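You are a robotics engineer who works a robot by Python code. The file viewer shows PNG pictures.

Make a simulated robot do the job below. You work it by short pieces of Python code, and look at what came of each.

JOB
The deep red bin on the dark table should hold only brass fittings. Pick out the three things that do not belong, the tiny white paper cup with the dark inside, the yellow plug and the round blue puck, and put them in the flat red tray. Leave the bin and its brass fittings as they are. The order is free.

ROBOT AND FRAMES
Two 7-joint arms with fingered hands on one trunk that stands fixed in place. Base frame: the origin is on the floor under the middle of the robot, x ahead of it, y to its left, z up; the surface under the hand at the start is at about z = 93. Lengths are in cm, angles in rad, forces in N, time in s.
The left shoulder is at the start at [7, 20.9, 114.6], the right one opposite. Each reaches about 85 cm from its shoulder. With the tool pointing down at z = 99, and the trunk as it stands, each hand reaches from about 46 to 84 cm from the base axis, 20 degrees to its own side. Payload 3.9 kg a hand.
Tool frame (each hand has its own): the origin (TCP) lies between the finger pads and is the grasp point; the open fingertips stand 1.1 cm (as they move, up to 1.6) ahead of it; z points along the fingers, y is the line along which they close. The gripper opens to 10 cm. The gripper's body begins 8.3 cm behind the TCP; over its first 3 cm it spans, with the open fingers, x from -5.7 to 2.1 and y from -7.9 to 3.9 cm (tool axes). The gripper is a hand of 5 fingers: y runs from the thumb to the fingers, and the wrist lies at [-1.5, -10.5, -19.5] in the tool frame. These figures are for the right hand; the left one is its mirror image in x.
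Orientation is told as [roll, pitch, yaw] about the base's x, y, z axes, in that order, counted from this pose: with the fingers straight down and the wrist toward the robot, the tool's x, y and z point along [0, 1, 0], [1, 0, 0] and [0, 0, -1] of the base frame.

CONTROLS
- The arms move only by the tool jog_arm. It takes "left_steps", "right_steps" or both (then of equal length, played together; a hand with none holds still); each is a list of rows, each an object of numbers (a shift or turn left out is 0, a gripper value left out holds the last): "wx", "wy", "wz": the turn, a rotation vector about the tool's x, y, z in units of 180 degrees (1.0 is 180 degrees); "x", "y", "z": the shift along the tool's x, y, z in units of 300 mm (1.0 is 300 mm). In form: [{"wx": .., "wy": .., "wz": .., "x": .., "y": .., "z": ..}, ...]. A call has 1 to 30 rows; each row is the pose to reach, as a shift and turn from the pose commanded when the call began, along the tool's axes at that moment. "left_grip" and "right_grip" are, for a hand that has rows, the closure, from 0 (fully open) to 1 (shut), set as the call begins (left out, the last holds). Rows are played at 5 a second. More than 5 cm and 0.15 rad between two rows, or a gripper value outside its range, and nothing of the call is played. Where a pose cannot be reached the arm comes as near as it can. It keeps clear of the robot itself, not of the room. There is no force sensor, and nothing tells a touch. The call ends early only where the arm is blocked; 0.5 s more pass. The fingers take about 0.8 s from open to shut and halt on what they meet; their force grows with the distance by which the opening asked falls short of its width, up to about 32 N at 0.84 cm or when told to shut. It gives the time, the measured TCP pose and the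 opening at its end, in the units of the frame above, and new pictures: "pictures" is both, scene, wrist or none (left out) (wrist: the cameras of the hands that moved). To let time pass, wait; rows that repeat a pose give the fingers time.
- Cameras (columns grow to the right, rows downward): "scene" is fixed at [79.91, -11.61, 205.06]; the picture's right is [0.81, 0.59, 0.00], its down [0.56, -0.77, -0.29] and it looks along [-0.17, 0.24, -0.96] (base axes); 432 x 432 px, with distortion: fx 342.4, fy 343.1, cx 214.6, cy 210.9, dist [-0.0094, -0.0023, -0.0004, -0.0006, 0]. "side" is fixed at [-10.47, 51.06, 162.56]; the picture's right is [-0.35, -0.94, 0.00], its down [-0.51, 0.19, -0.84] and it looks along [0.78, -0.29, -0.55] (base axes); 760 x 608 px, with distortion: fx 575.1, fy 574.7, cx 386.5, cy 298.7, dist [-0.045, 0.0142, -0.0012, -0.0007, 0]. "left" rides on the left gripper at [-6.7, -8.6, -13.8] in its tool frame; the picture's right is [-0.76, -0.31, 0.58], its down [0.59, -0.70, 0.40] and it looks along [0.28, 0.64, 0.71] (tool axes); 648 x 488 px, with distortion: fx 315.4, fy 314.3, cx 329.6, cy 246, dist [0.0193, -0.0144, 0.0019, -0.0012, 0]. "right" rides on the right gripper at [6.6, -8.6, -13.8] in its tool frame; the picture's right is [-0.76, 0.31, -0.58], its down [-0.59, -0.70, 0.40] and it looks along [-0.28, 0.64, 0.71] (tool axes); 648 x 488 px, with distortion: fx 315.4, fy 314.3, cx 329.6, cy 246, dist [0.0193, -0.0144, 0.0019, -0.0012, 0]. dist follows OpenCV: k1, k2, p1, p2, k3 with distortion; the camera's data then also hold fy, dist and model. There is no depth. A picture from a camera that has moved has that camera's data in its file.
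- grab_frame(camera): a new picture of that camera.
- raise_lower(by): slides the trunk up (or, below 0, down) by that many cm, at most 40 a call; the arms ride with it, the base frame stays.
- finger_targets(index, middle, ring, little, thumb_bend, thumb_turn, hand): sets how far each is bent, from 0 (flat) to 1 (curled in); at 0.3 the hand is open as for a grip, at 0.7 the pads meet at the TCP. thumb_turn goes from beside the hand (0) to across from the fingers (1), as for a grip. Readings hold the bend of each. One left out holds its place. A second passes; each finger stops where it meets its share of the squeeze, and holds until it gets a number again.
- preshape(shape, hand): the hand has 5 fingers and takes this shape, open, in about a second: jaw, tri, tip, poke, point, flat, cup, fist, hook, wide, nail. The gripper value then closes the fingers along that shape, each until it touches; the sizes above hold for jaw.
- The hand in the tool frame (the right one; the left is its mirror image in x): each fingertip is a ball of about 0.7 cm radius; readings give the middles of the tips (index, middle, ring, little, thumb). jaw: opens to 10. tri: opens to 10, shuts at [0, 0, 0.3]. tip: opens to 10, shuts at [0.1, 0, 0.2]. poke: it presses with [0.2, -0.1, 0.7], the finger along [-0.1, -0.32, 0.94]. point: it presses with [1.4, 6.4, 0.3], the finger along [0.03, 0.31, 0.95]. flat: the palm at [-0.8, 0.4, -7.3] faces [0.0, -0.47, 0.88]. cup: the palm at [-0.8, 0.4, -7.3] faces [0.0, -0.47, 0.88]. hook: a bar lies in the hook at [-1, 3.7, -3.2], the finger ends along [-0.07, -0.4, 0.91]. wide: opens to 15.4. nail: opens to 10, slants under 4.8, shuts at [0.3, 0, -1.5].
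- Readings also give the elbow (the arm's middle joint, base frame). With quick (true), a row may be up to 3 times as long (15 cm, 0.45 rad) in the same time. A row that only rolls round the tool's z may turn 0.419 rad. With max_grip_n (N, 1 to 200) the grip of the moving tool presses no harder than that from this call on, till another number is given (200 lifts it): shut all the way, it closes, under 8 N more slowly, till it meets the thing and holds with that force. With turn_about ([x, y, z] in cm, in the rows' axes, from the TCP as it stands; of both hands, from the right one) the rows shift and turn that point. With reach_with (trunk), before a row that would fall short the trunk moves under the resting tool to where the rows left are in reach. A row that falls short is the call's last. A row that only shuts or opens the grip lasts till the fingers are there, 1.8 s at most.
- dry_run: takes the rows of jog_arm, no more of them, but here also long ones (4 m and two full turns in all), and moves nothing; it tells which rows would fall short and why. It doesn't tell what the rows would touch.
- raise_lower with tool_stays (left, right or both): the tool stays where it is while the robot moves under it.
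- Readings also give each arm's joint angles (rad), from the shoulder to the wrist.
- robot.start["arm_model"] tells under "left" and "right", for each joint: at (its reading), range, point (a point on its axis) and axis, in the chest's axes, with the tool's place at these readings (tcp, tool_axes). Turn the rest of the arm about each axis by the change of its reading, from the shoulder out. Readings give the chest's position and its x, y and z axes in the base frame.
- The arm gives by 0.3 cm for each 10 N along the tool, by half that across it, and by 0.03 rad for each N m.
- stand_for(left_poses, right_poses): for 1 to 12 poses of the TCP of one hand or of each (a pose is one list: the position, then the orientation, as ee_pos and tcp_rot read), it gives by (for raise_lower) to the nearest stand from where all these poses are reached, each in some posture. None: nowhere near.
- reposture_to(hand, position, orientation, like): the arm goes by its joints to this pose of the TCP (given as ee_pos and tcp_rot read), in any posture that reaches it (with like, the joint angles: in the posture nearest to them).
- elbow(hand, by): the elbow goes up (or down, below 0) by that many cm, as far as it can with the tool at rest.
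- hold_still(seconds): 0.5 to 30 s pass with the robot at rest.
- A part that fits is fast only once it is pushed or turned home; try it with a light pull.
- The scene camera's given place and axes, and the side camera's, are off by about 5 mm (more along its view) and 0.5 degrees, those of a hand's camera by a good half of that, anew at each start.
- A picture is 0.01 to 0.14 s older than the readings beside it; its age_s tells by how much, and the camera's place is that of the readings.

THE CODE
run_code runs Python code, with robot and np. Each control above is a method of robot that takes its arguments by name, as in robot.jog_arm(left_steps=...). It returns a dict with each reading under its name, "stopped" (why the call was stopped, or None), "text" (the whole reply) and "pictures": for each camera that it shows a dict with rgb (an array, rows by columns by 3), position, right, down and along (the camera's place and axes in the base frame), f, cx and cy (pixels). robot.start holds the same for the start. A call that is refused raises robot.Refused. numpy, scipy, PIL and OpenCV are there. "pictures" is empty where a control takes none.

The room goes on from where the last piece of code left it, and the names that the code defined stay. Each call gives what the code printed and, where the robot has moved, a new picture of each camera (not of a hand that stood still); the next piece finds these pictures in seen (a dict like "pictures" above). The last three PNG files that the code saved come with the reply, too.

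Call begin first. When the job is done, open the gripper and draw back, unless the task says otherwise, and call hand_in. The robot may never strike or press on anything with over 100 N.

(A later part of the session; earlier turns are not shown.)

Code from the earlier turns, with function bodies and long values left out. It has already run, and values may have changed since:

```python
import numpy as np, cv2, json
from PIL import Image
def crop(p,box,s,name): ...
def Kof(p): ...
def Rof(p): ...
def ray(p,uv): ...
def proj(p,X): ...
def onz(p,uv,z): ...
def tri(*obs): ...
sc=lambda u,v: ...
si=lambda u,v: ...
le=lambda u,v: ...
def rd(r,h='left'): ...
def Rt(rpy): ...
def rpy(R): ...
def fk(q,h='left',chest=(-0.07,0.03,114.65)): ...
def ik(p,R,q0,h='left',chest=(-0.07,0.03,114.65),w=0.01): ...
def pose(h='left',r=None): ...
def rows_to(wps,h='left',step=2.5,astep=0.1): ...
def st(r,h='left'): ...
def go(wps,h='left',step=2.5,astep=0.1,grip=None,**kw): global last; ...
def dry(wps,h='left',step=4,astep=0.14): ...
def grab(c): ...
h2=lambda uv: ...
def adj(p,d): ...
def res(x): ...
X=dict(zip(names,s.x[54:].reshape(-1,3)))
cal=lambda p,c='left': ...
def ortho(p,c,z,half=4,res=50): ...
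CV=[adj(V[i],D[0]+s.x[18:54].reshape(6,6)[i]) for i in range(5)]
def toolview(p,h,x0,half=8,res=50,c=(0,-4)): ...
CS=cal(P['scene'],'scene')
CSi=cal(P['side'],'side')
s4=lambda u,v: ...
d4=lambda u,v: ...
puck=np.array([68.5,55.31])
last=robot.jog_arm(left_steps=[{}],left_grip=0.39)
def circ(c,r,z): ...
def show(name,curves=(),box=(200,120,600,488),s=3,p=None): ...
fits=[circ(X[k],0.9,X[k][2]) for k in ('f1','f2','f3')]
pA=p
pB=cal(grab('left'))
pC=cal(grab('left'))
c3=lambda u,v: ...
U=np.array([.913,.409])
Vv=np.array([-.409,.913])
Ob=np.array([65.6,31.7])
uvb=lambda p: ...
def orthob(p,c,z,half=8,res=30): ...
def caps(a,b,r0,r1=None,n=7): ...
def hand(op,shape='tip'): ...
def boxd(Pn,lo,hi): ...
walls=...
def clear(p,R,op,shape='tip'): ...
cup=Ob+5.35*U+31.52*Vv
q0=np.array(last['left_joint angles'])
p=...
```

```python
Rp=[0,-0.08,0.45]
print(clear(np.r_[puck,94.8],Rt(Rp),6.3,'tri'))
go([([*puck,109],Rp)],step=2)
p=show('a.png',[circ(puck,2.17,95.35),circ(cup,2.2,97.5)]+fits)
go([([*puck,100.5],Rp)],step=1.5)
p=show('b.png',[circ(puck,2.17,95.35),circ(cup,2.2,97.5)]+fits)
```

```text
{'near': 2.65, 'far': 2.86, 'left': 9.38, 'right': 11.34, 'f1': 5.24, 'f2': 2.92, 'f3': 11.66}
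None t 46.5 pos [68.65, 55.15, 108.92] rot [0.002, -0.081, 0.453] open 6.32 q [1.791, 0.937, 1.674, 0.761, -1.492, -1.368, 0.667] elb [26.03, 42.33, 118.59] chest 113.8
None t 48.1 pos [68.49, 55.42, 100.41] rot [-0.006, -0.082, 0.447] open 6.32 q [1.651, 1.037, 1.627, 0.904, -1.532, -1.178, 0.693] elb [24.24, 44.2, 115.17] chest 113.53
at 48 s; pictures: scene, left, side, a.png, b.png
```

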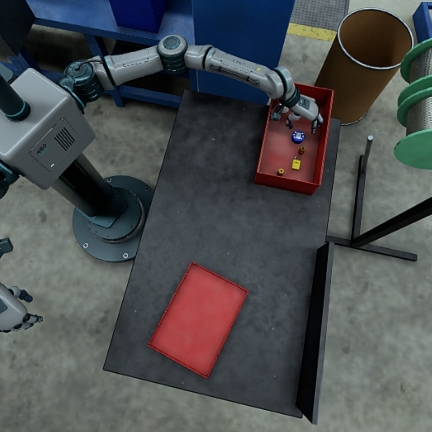

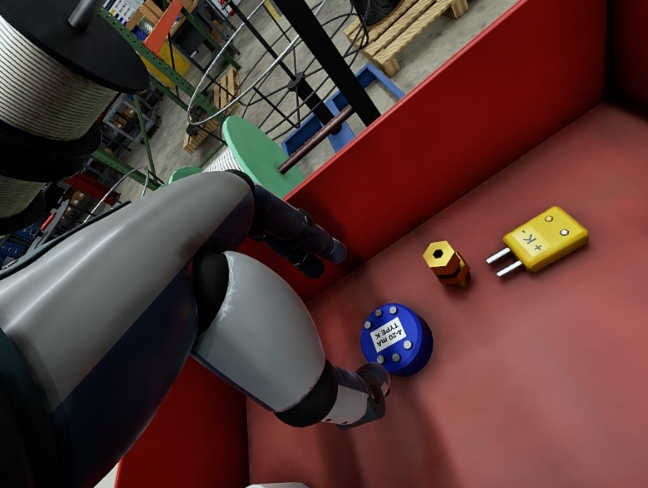

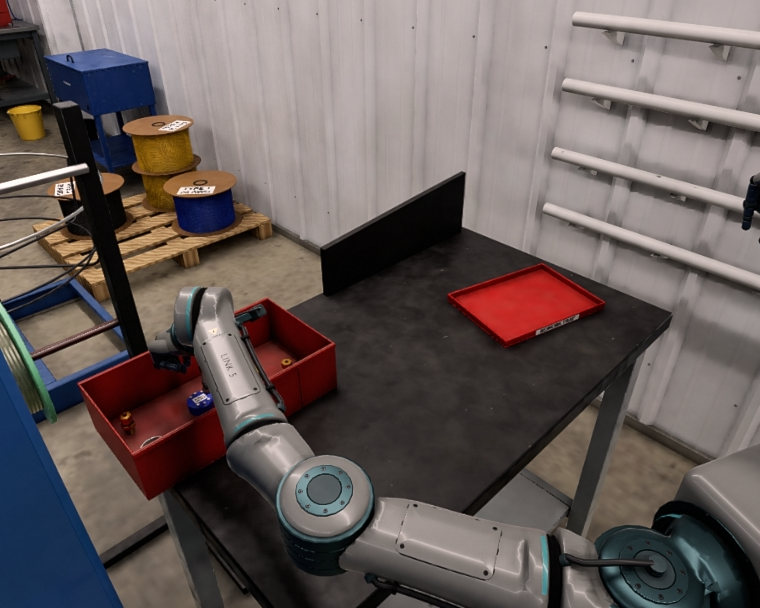

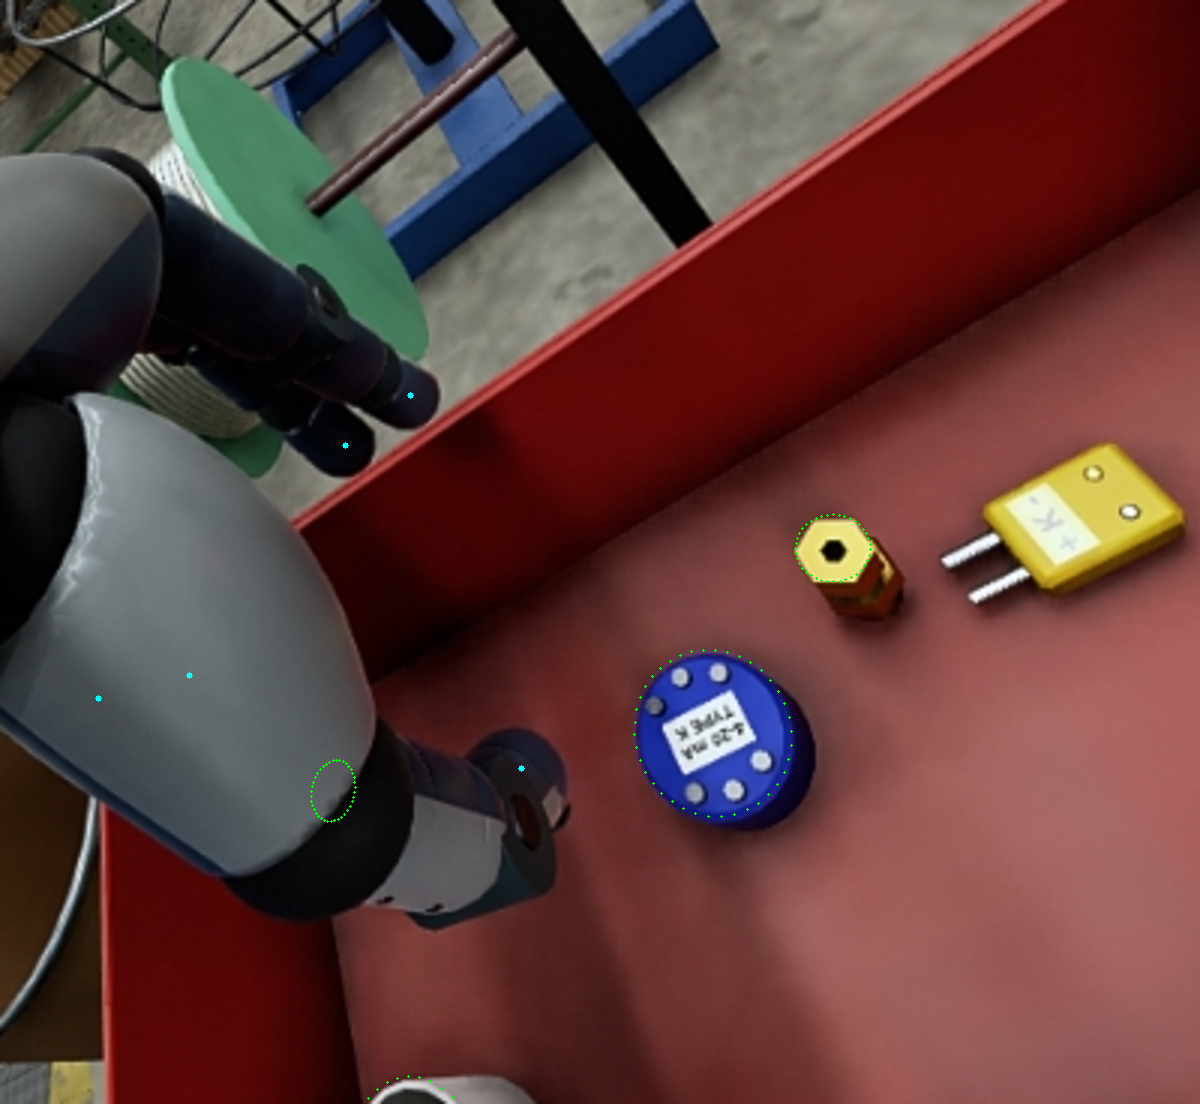

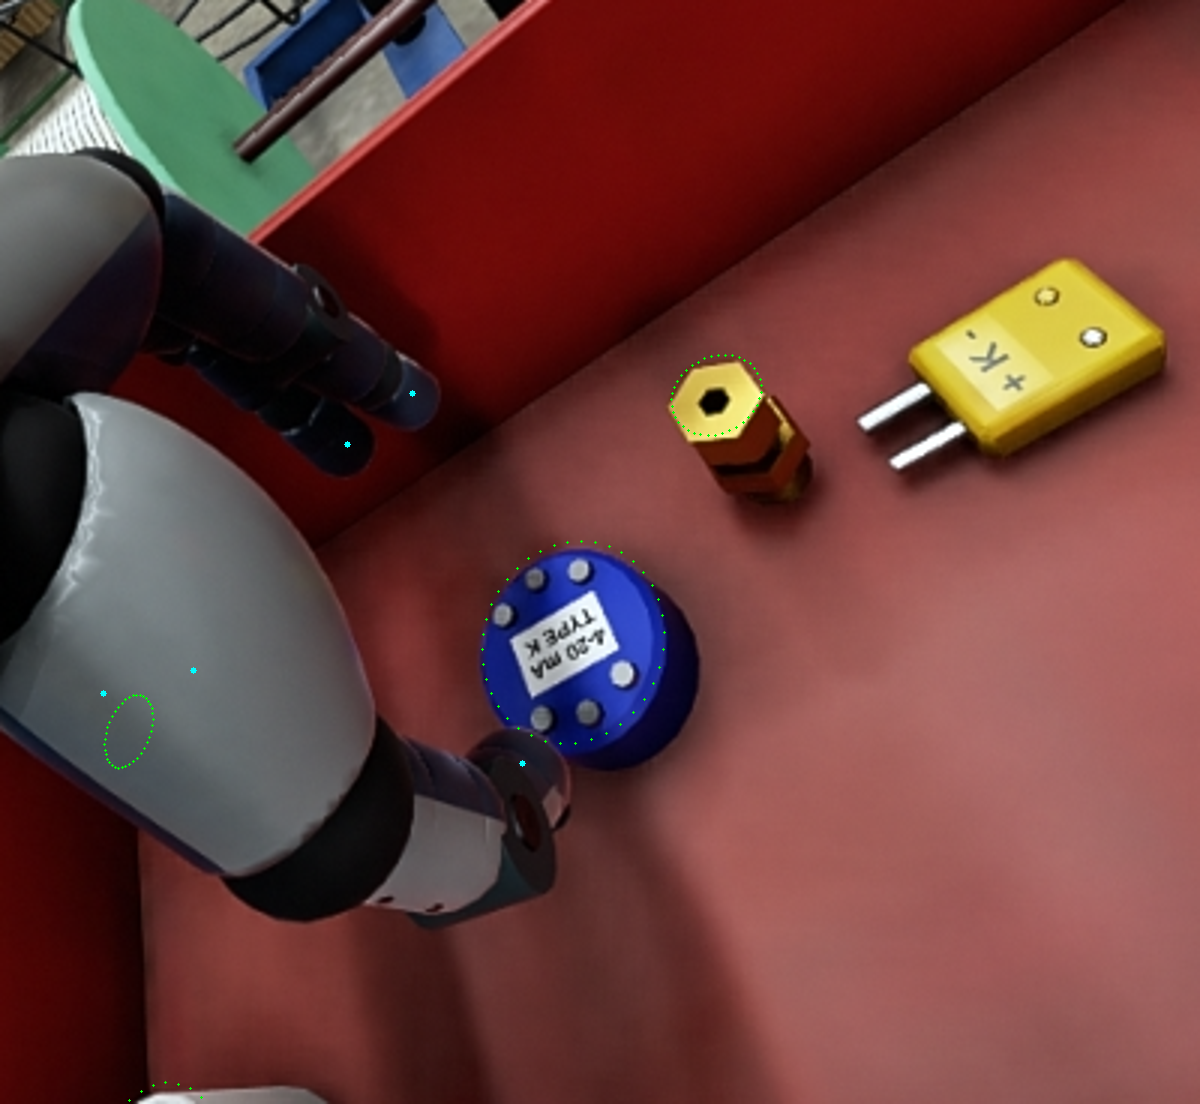

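```python
Rp=[0,-0.04,0.45];puck=np.array([68.4,55.27])
go([([*puck,97.2],Rp)],step=1.0)
p=show('a.png',[circ(puck,2.17,95.3)]+fits)
go([([*puck,94.85],Rp)],step=0.6)
p=show('b.png',[circ(puck,2.17,95.3)]+fits);rd(last)
```

```text
None t 49.2 pos [68.36, 55.28, 97.41] rot [0.002, -0.036, 0.452] open 6.32 q [1.616, 1.005, 1.597, 0.852, -1.504, -1.159, 0.675] elb [24.71, 43.73, 114.2] chest 113.53
None t 50.6 pos [68.49, 55.28, 94.98] rot [0.002, -0.036, 0.452] open 6.32 q [1.58, 1.009, 1.569, 0.859, -1.515, -1.094, 0.675] elb [25.04, 43.64, 113.84] chest 113.53
{'stopped': None, 'time_s': 50.6, 'left_ee_pos': [68.49, 55.28, 94.98], 'left_tcp_rot': [0.002, -0.036, 0.452], 'left_opening': 6.32, 'left_bend': [0.45, 0.46, 0.94, 0.96, 0.46, 1.0]}
   tips [[-0.86, 3.77, 0.4], [0.91, 3.67, 0.3], [2.27, -1.74, -4.15], [3.32, -1.65, -4.88], [0.02, -3.74, 0.41]]
at 51 s; pictures: scene, left, side, a.png, b.png
```

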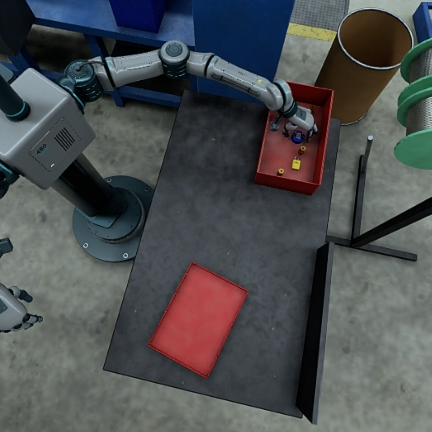

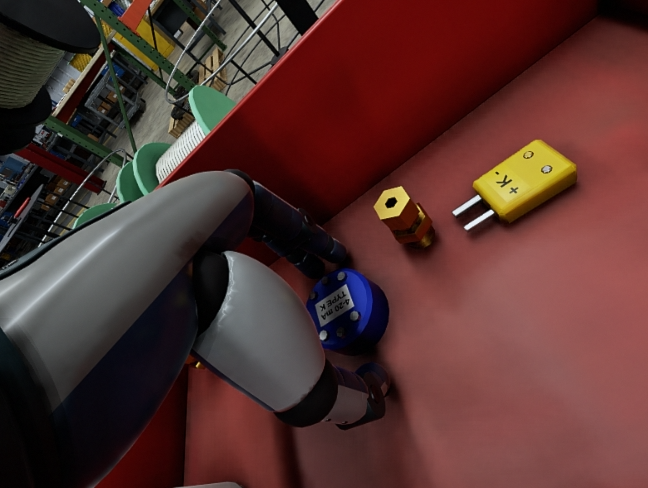

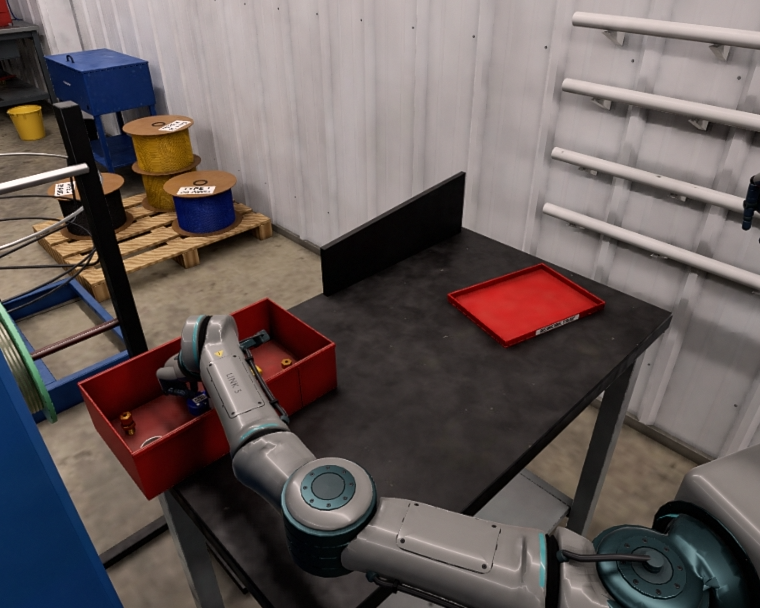

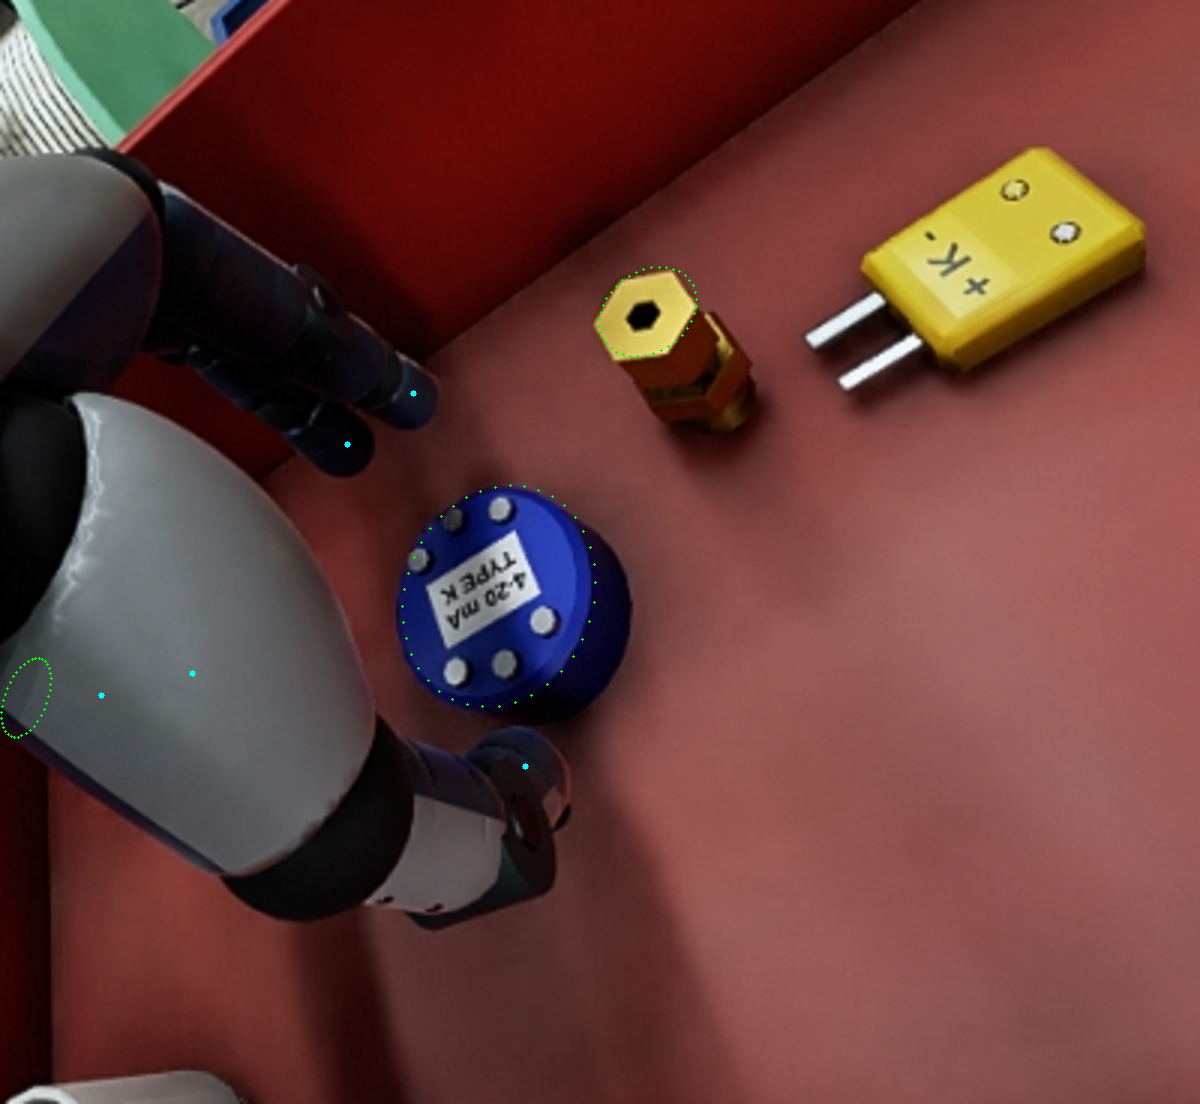

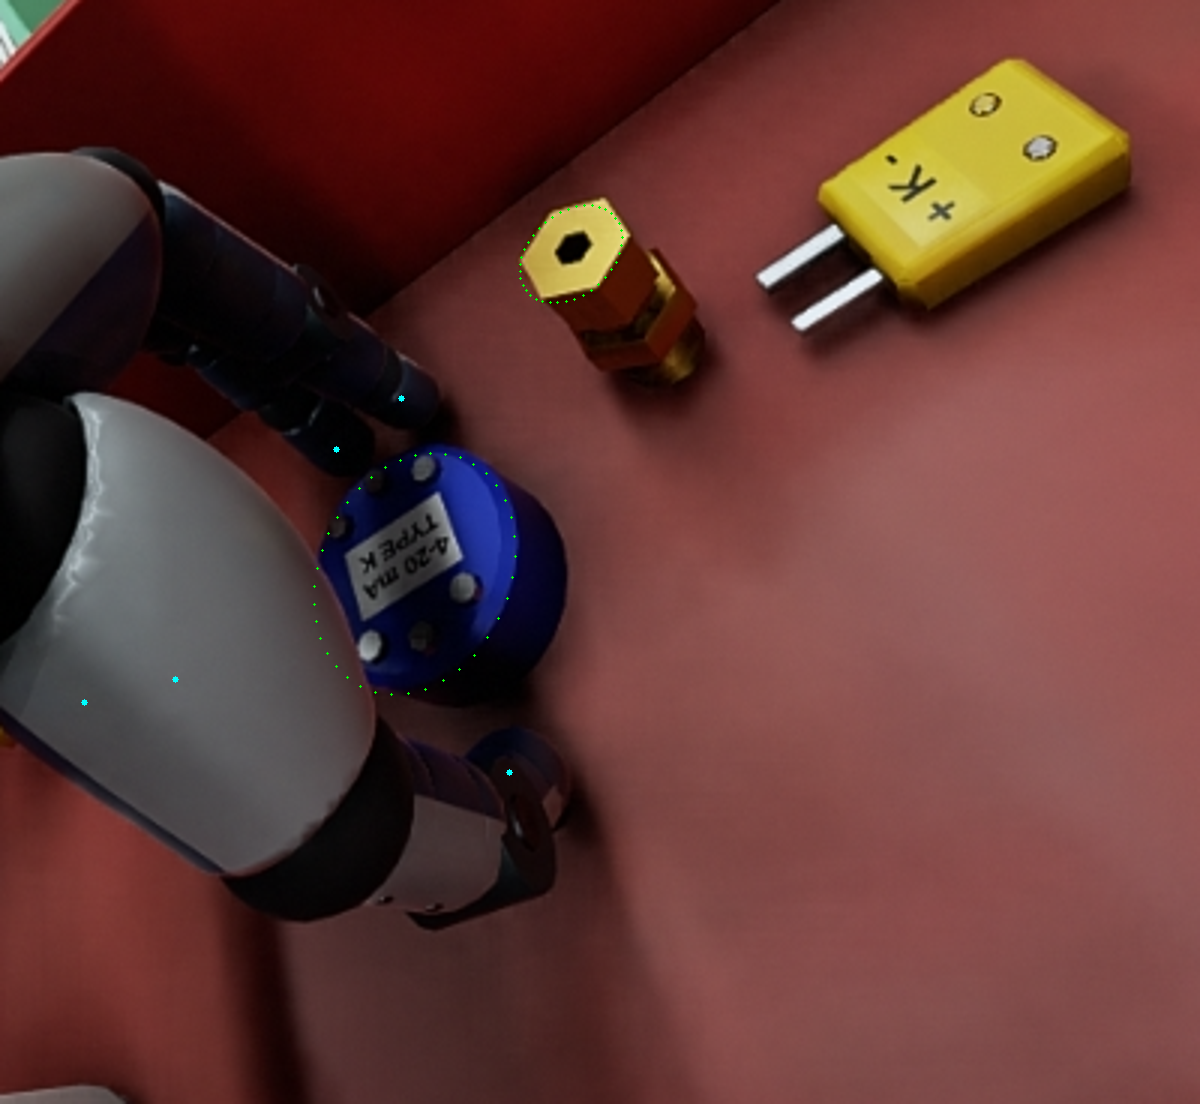

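```python
def grab(c):
    global last
    r=robot.grab_frame(camera=c)
    if 'left_ee_pos' in r and 'left_fingertips' in r: last=r
    return r['pictures'][c]
_=grab('left');rd(last)
last=robot.jog_arm(left_steps=[{}],left_grip=1.0,max_grip_n=8);rd(last)
p=show('a.png',[circ(puck,2.17,95.3)]+fits);rd(last)
pg=pose()[0];zg_puck=pg[2]
go([(pg+[0,0,3],Rp)],step=0.8)
p=show('b.png',[circ(puck,2.17,98.3)]+fits);rd(last)
```

```text
{'stopped': None, 'time_s': 50.6, 'left_ee_pos': [68.49, 55.28, 94.98], 'left_tcp_rot': [0.002, -0.036, 0.452], 'left_opening': 6.32, 'left_bend': [0.45, 0.46, 0.94, 0.96, 0.46, 1.0]}
   tips [[-0.86, 3.77, 0.4], [0.91, 3.67, 0.3], [2.27, -1.74, -4.15], [3.32, -1.65, -4.88], [0.02, -3.74, 0.41]]
{'stopped': None, 'time_s': 52.7, 'left_ee_pos': [68.48, 55.28, 94.98], 'left_tcp_rot': [0.002, -0.036, 0.452], 'left_opening': 4.66, 'left_bend': [0.47, 0.6, 0.96, 0.99, 0.5, 1.0]}
   tips [[-0.74, 3.49, 0.32], [0.88, 2.03, 0.38], [2.3, -1.79, -4.6], [3.23, -1.67, -5.44], [-0.11, -3.2, 0.31]]
{'stopped': None, 'time_s': 52.7, 'left_ee_pos': [68.48, 55.28, 94.98], 'left_tcp_rot': [0.002, -0.036, 0.452], 'left_opening': 4.66, 'left_bend': [0.47, 0.6, 0.96, 0.99, 0.5, 1.0]}
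   tips [[-0.74, 3.49, 0.32], [0.88, 2.03, 0.38], [2.3, -1.79, -4.6], [3.23, -1.67, -5.44], [-0.11, -3.2, 0.31]]
None t 53.8 pos [68.48, 55.47, 97.79] rot [-0.003, -0.042, 0.448] open 4.42 q [1.597, 1.011, 1.642, 0.86, -1.524, -1.168, 0.672] elb [24.84, 43.94, 114.16] chest 113.54
{'stopped': None, 'time_s': 53.8, 'left_ee_pos': [68.48, 55.47, 97.79], 'left_tcp_rot': [-0.003, -0.042, 0.448], 'left_opening': 4.42, 'left_bend': [0.48, 0.6, 1.0, 1.0, 0.52, 1.0]}
   tips [[-0.74, 3.49, 0.32], [0.88, 2.03, 0.38], [2.3, -1.97, -5.55], [3.14, -1.71, -6.22], [-0.11, -3.2, 0.31]]
at 54 s; pictures: scene, left, side, a.png, b.png
```

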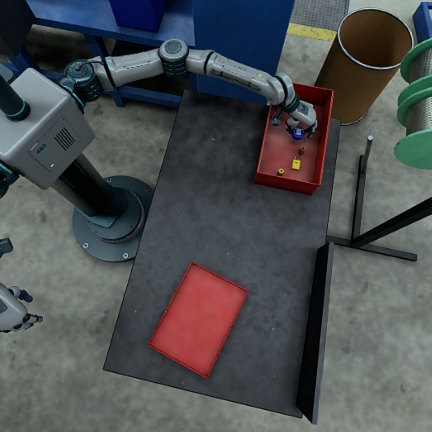

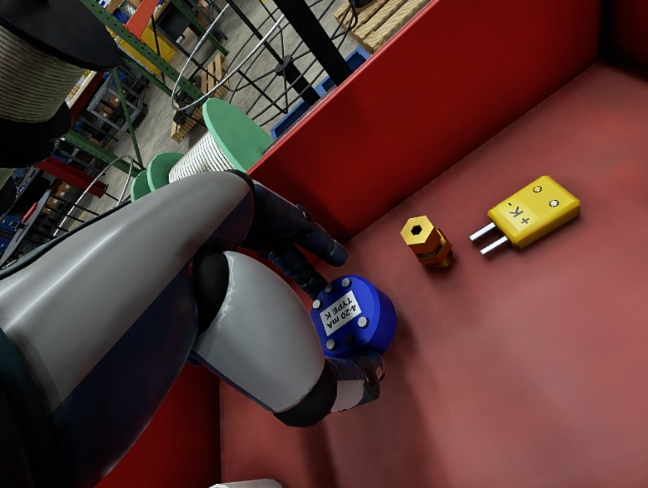

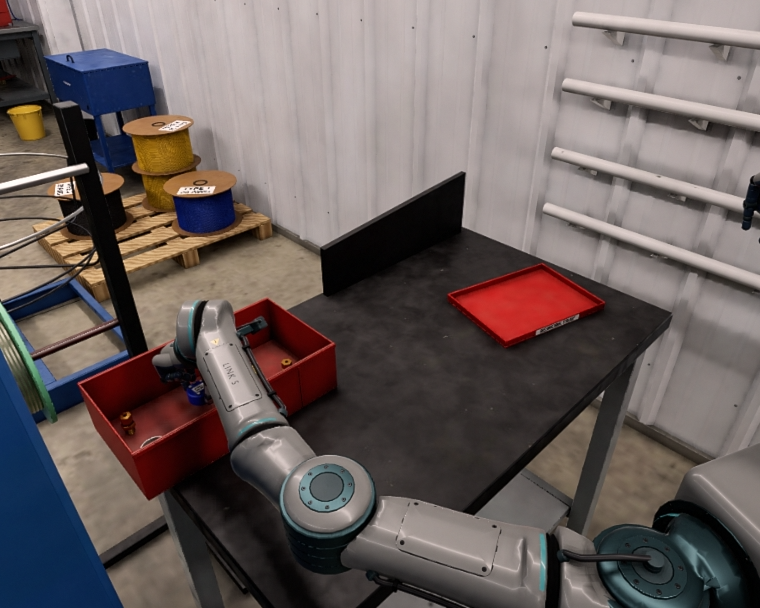

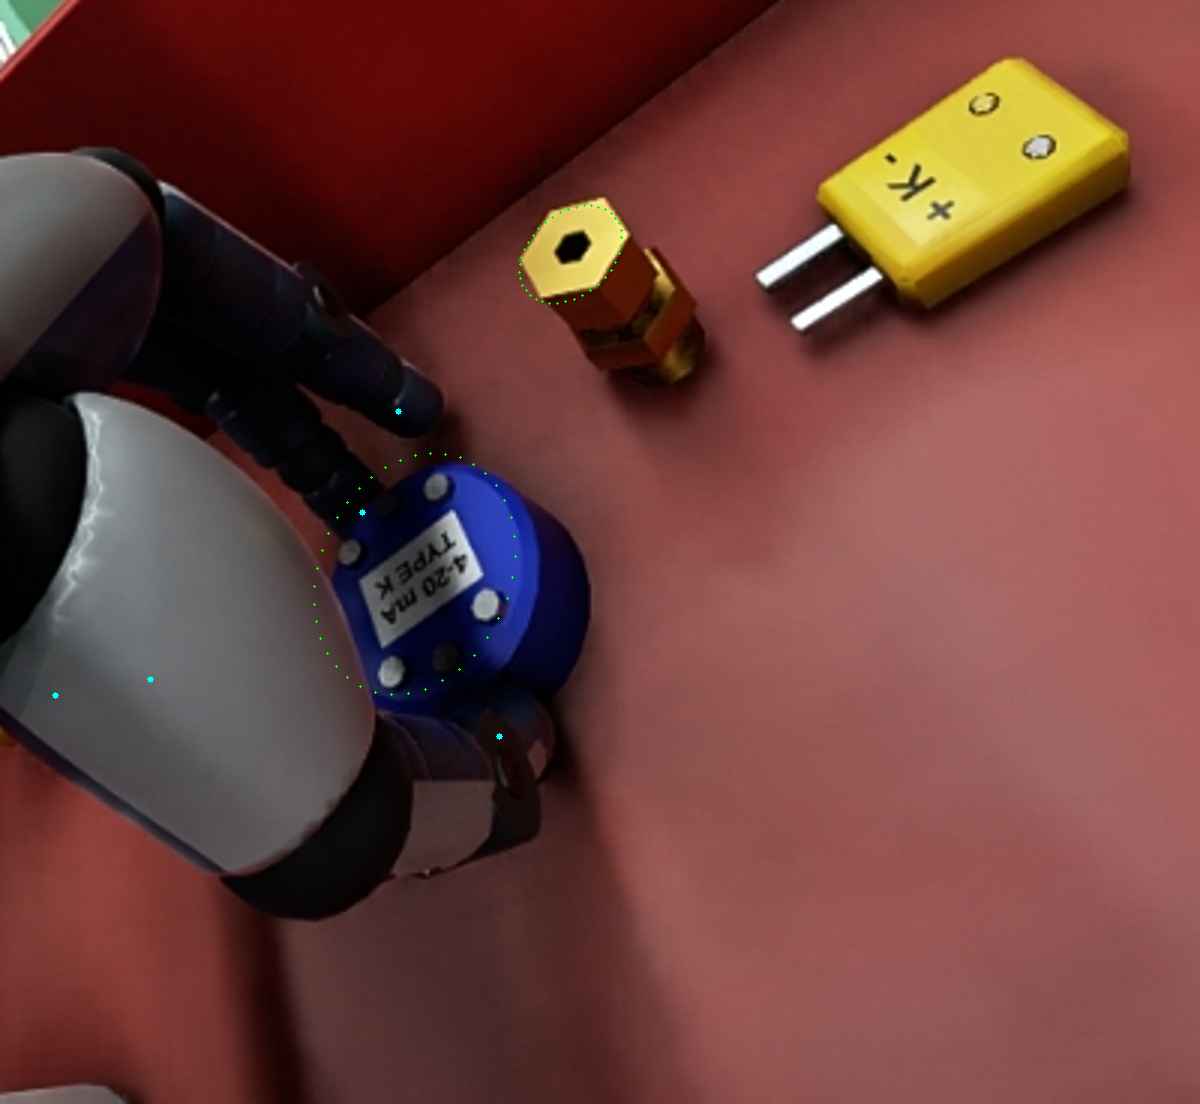

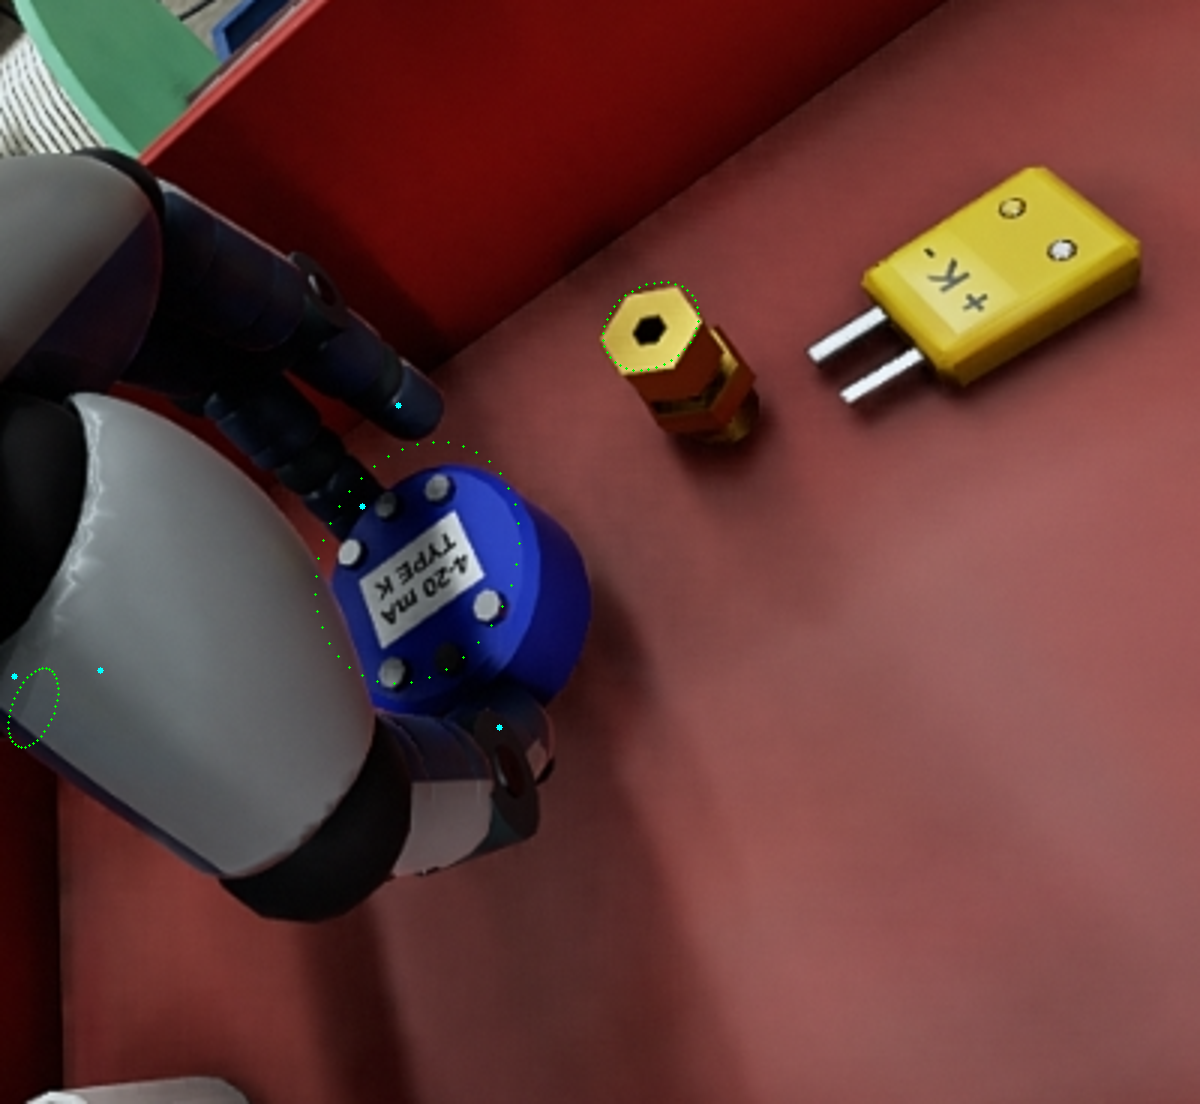

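```python
go([([68.48,55.3,94.95],Rp)],step=0.6)
last=robot.jog_arm(left_steps=[{},{},{}],left_grip=0.41,max_grip_n=14);rd(last)
p=show('a.png',[circ(puck,2.17,95.3)]+fits)
```

```text
None t 55.1 pos [68.38, 55.17, 95.08] rot [-0.001, -0.042, 0.448] open 4.42 q [1.559, 1.018, 1.611, 0.874, -1.536, -1.098, 0.677] elb [25.09, 43.75, 113.5] chest 113.54
{'stopped': None, 'time_s': 56.8, 'left_ee_pos': [68.39, 55.15, 95.09], 'left_tcp_rot': [-0.001, -0.042, 0.447], 'left_opening': 6.03, 'left_bend': [0.47, 0.46, 0.94, 0.97, 0.46, 1.0]}
   tips [[-0.95, 3.63, 0.37], [0.83, 3.7, 0.4], [2.39, -1.53, -4.2], [3.41, -1.43, -5.14], [0.05, -3.7, 0.27]]
at 57 s; pictures: scene, left, side, a.png
```

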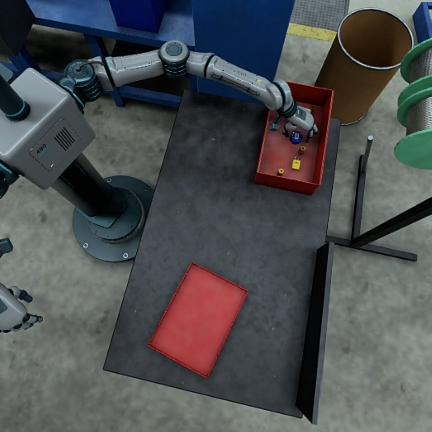

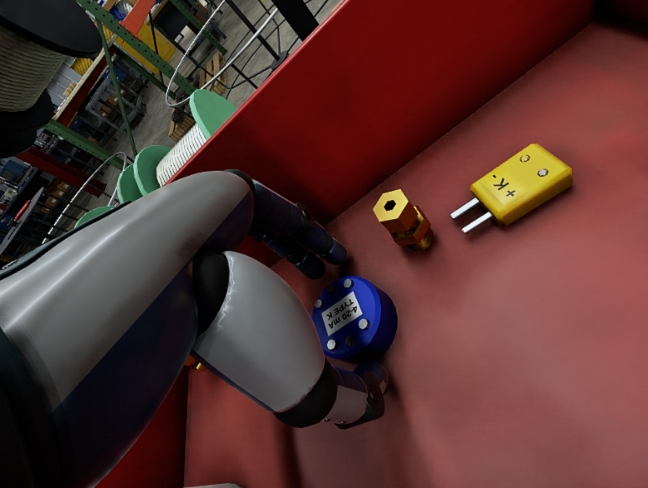

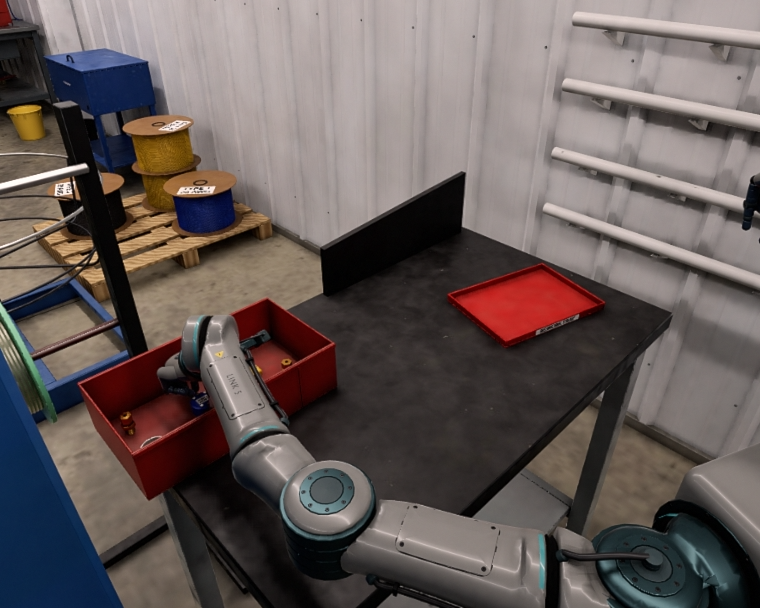

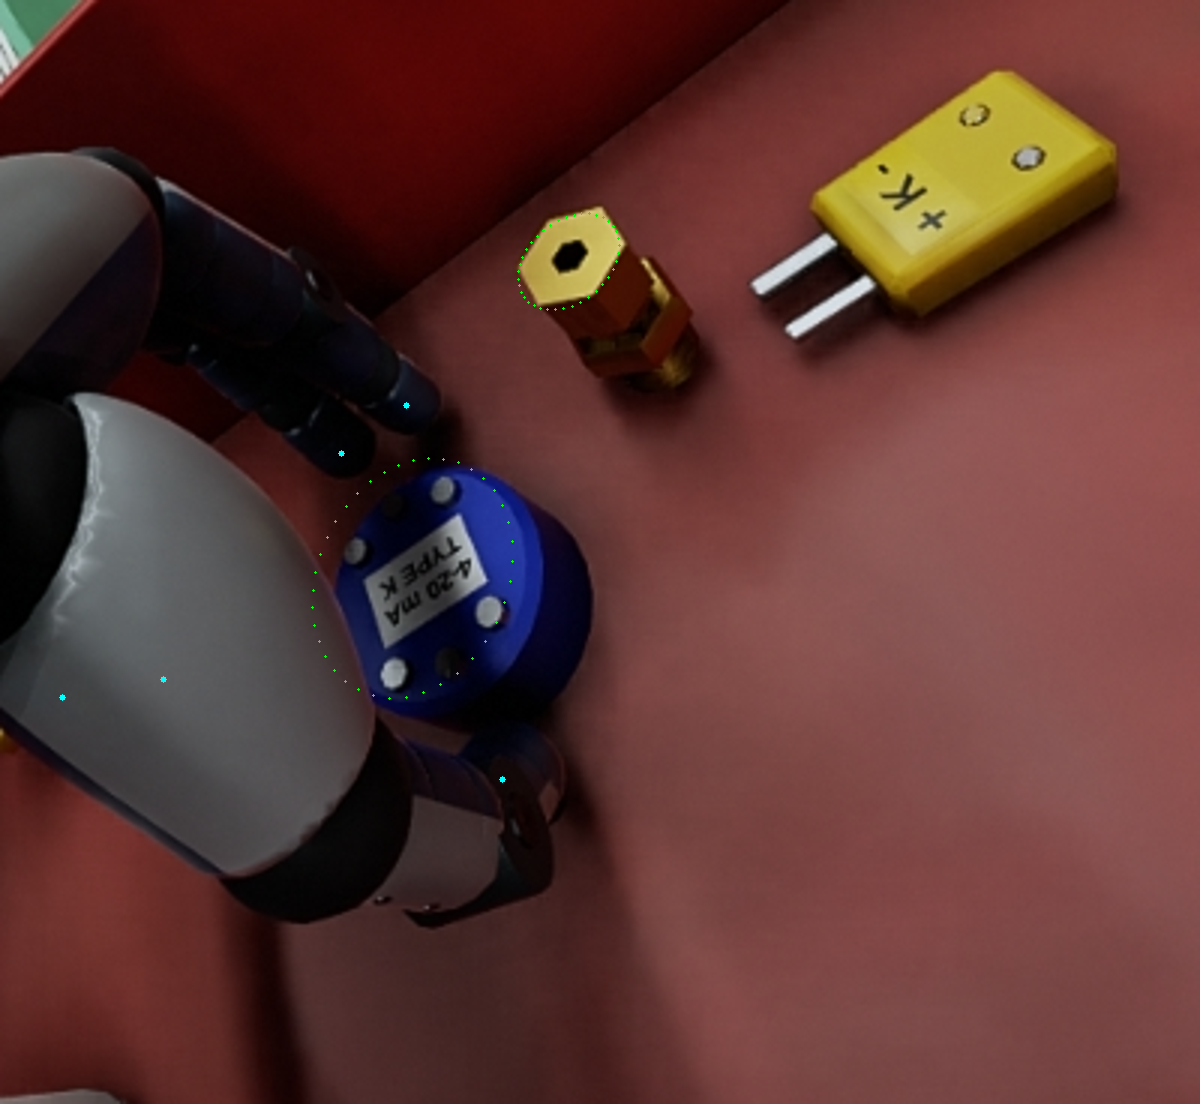

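```python
pc=onz(p,c3(426,582),95.3);print(pc)
p=show('a.png',[circ(pc,2.2,z) for z in (95.1,93.7,93.2)],box=(280,240,440,400),s=7,p=p)
```

```text
[68.15 54.82 95.3 ]
at 57 s; pictures: a.png
```

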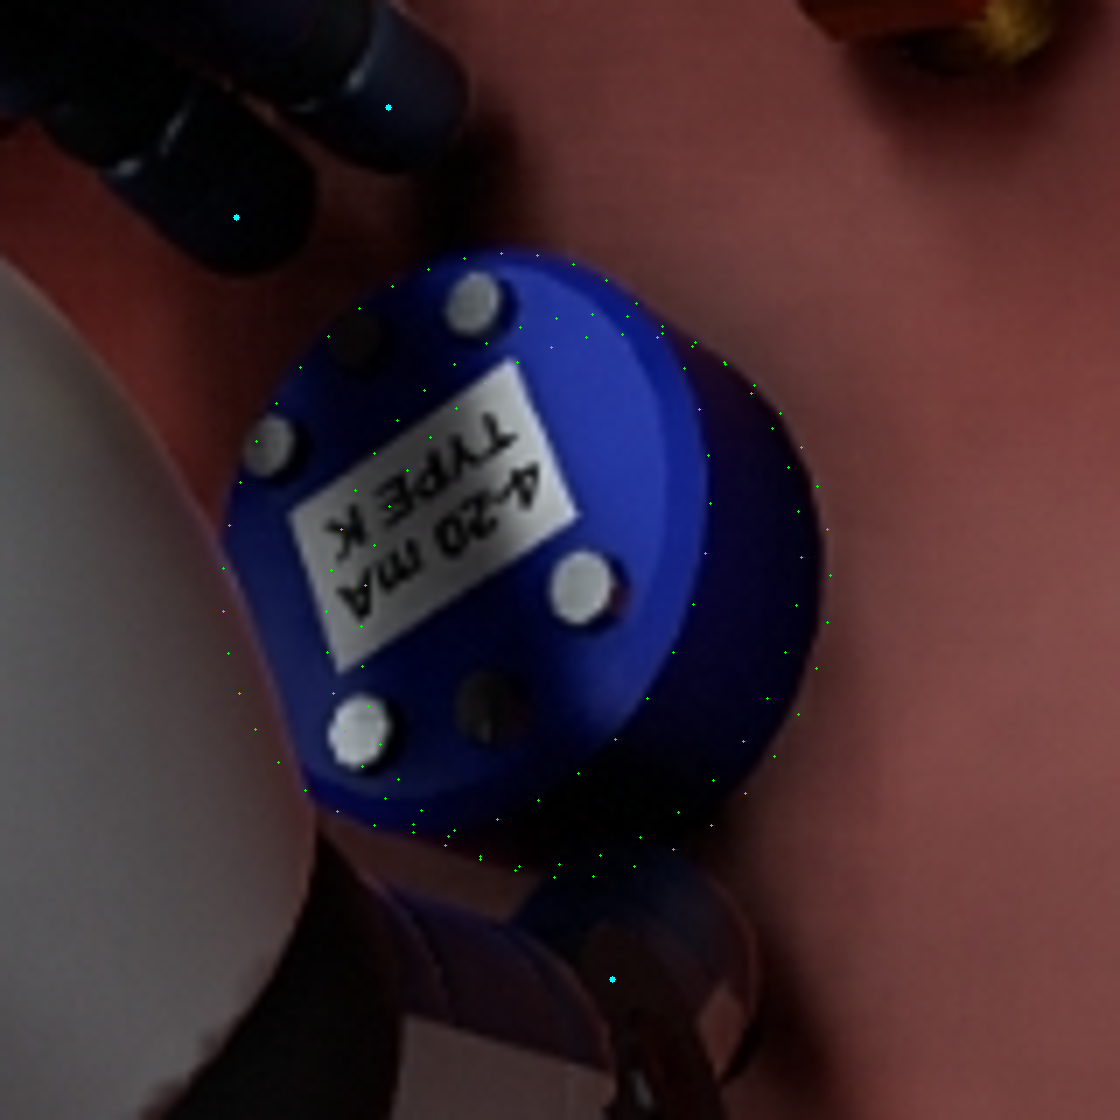

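```python
puck=pc[:2]
go([([*puck,94.85],Rp),([*puck,94.85],Rp)],step=0.3)
last=robot.jog_arm(left_steps=[{}],left_grip=1.0,max_grip_n=14);rd(last)
pg=pose()[0];zg_puck=pg[2]
go([(pg+[0,0,3],Rp)],step=0.8)
p=show('b.png',[circ(puck,2.17,98.3)]+fits);rd(last)
```

```text
None t 57.6 pos [68.08, 54.72, 94.71] rot [-0.003, -0.045, 0.449] open 6.03 q [1.557, 1.037, 1.6, 0.915, -1.546, -1.094, 0.705] elb [24.3, 44.32, 113.38] chest 113.54
{'stopped': None, 'time_s': 59.5, 'left_ee_pos': [68.32, 54.71, 94.78], 'left_tcp_rot': [0.0, -0.041, 0.448], 'left_opening': 3.27, 'left_bend': [0.62, 0.62, 0.95, 0.97, 0.5, 1.0]}
   tips [[-0.83, 1.44, 0.34], [0.91, 1.78, 0.31], [2.37, -1.72, -4.31], [3.33, -1.6, -5.06], [-0.06, -3.55, 0.28]]
None t 60.8 pos [68.13, 54.77, 97.82] rot [-0.001, -0.042, 0.455] open 2.83 q [1.62, 1.03, 1.597, 0.908, -1.524, -1.166, 0.719] elb [24.25, 44.14, 114.63] chest 113.54
{'stopped': None, 'time_s': 60.8, 'left_ee_pos': [68.13, 54.77, 97.82], 'left_tcp_rot': [-0.001, -0.042, 0.455], 'left_opening': 2.83, 'left_bend': [0.63, 0.62, 1.0, 1.0, 0.52, 1.0]}
   tips [[-0.99, 1.49, 0.44], [0.86, 1.63, 0.36], [2.34, -1.96, -5.42], [3.18, -1.76, -6.24], [-0.02, -3.47, 0.33]]
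at 61 s; pictures: scene, left, side, b.png
```

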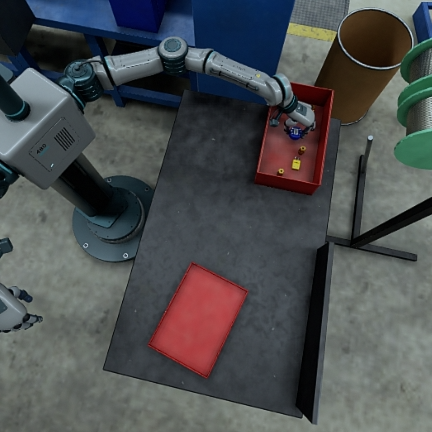

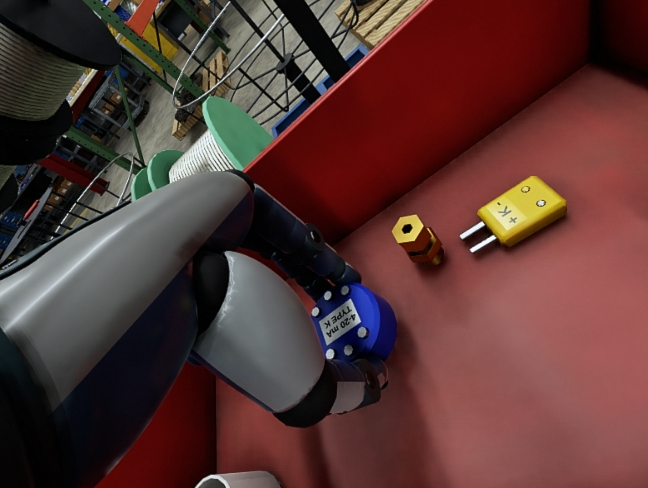

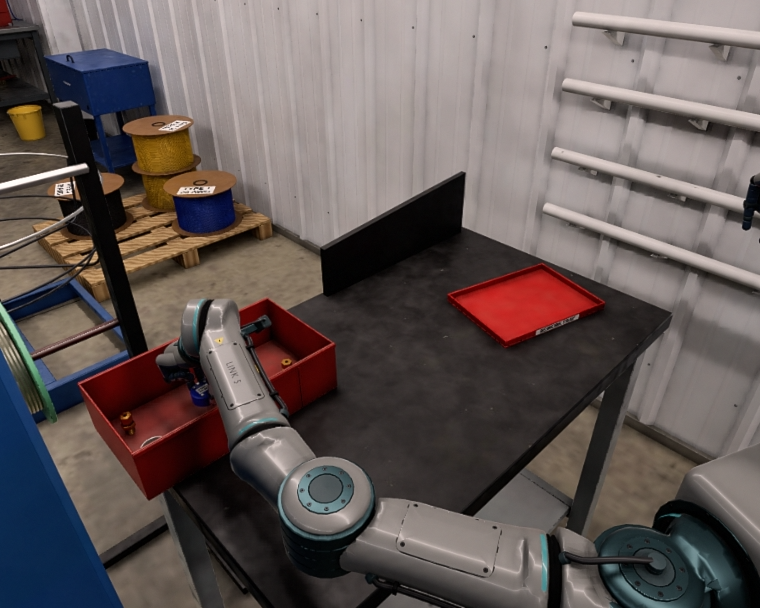

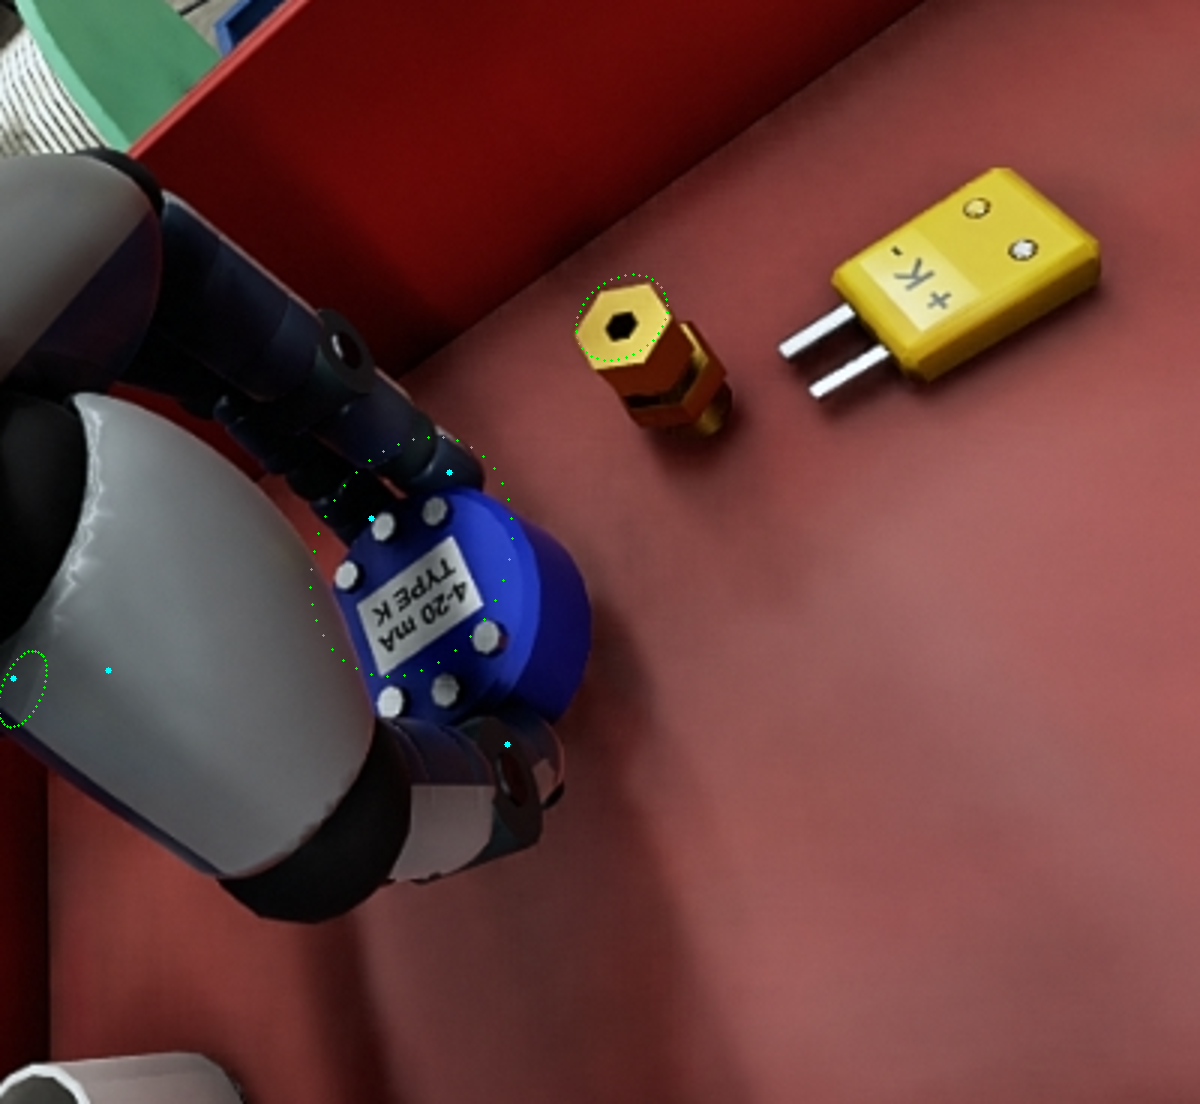

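```python
Ta=np.array([.987,.161]);Tb=np.array([.161,-.987]);T0=np.array([64.9,-2.4])
tr=lambda a,b:T0+a*Ta+b*Tb
go([([*puck,110],Rp)],step=1.5)
go([([69,30,110],[0,-.05,.2]),([72,5,107],[0,-.07,-.12])],step=2.5)
Rd=[0,-.09,-.25];tp=tr(10.7,4.9)+.9*np.array([np.cos(-.25),np.sin(-.25)]);print(tp)
dry([([*tp,100],Rd),([*tp,94.8],Rd)],step=1.5)
p=show('a.png',[circ(tr(10.7,4.9),2.17,93.3)]);rd(last)
```

```text
None t 63.0 pos [68.27, 54.78, 110.03] rot [0.005, -0.04, 0.455] open 2.82 q [1.883, 0.876, 1.569, 0.665, -1.389, -1.429, 0.646] elb [26.9, 40.68, 119.25] chest 112.84
None t 67.7 pos [71.74, 4.83, 107.03] rot [0.002, -0.07, -0.123] open 2.79 q [1.766, 0.372, 1.63, 1.122, -1.497, -1.414, 1.089] elb [34.24, 28.38, 118.95] chest 113.31
[77.12 -5.74]
every row is in reach
left fingertips at the last pose, as now bent (base frame): [[78.3, -7.0, 94.6], [78.8, -5.3, 94.6], [75.3, -2.8, 100.1], [75.7, -2.0, 101.0], [73.7, -5.0, 94.2]]
{'stopped': None, 'time_s': 67.7, 'left_ee_pos': [71.74, 4.83, 107.03], 'left_tcp_rot': [0.002, -0.07, -0.123], 'left_opening': 2.79, 'left_bend': [0.63, 0.62, 1.0, 1.0, 0.52, 0.99]}
   tips [[-0.99, 1.49, 0.44], [0.81, 1.57, 0.33], [2.34, -1.96, -5.42], [3.25, -1.66, -6.28], [-0.26, -3.47, 0.46]]
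at 68 s; pictures: scene, left, side, a.png
```

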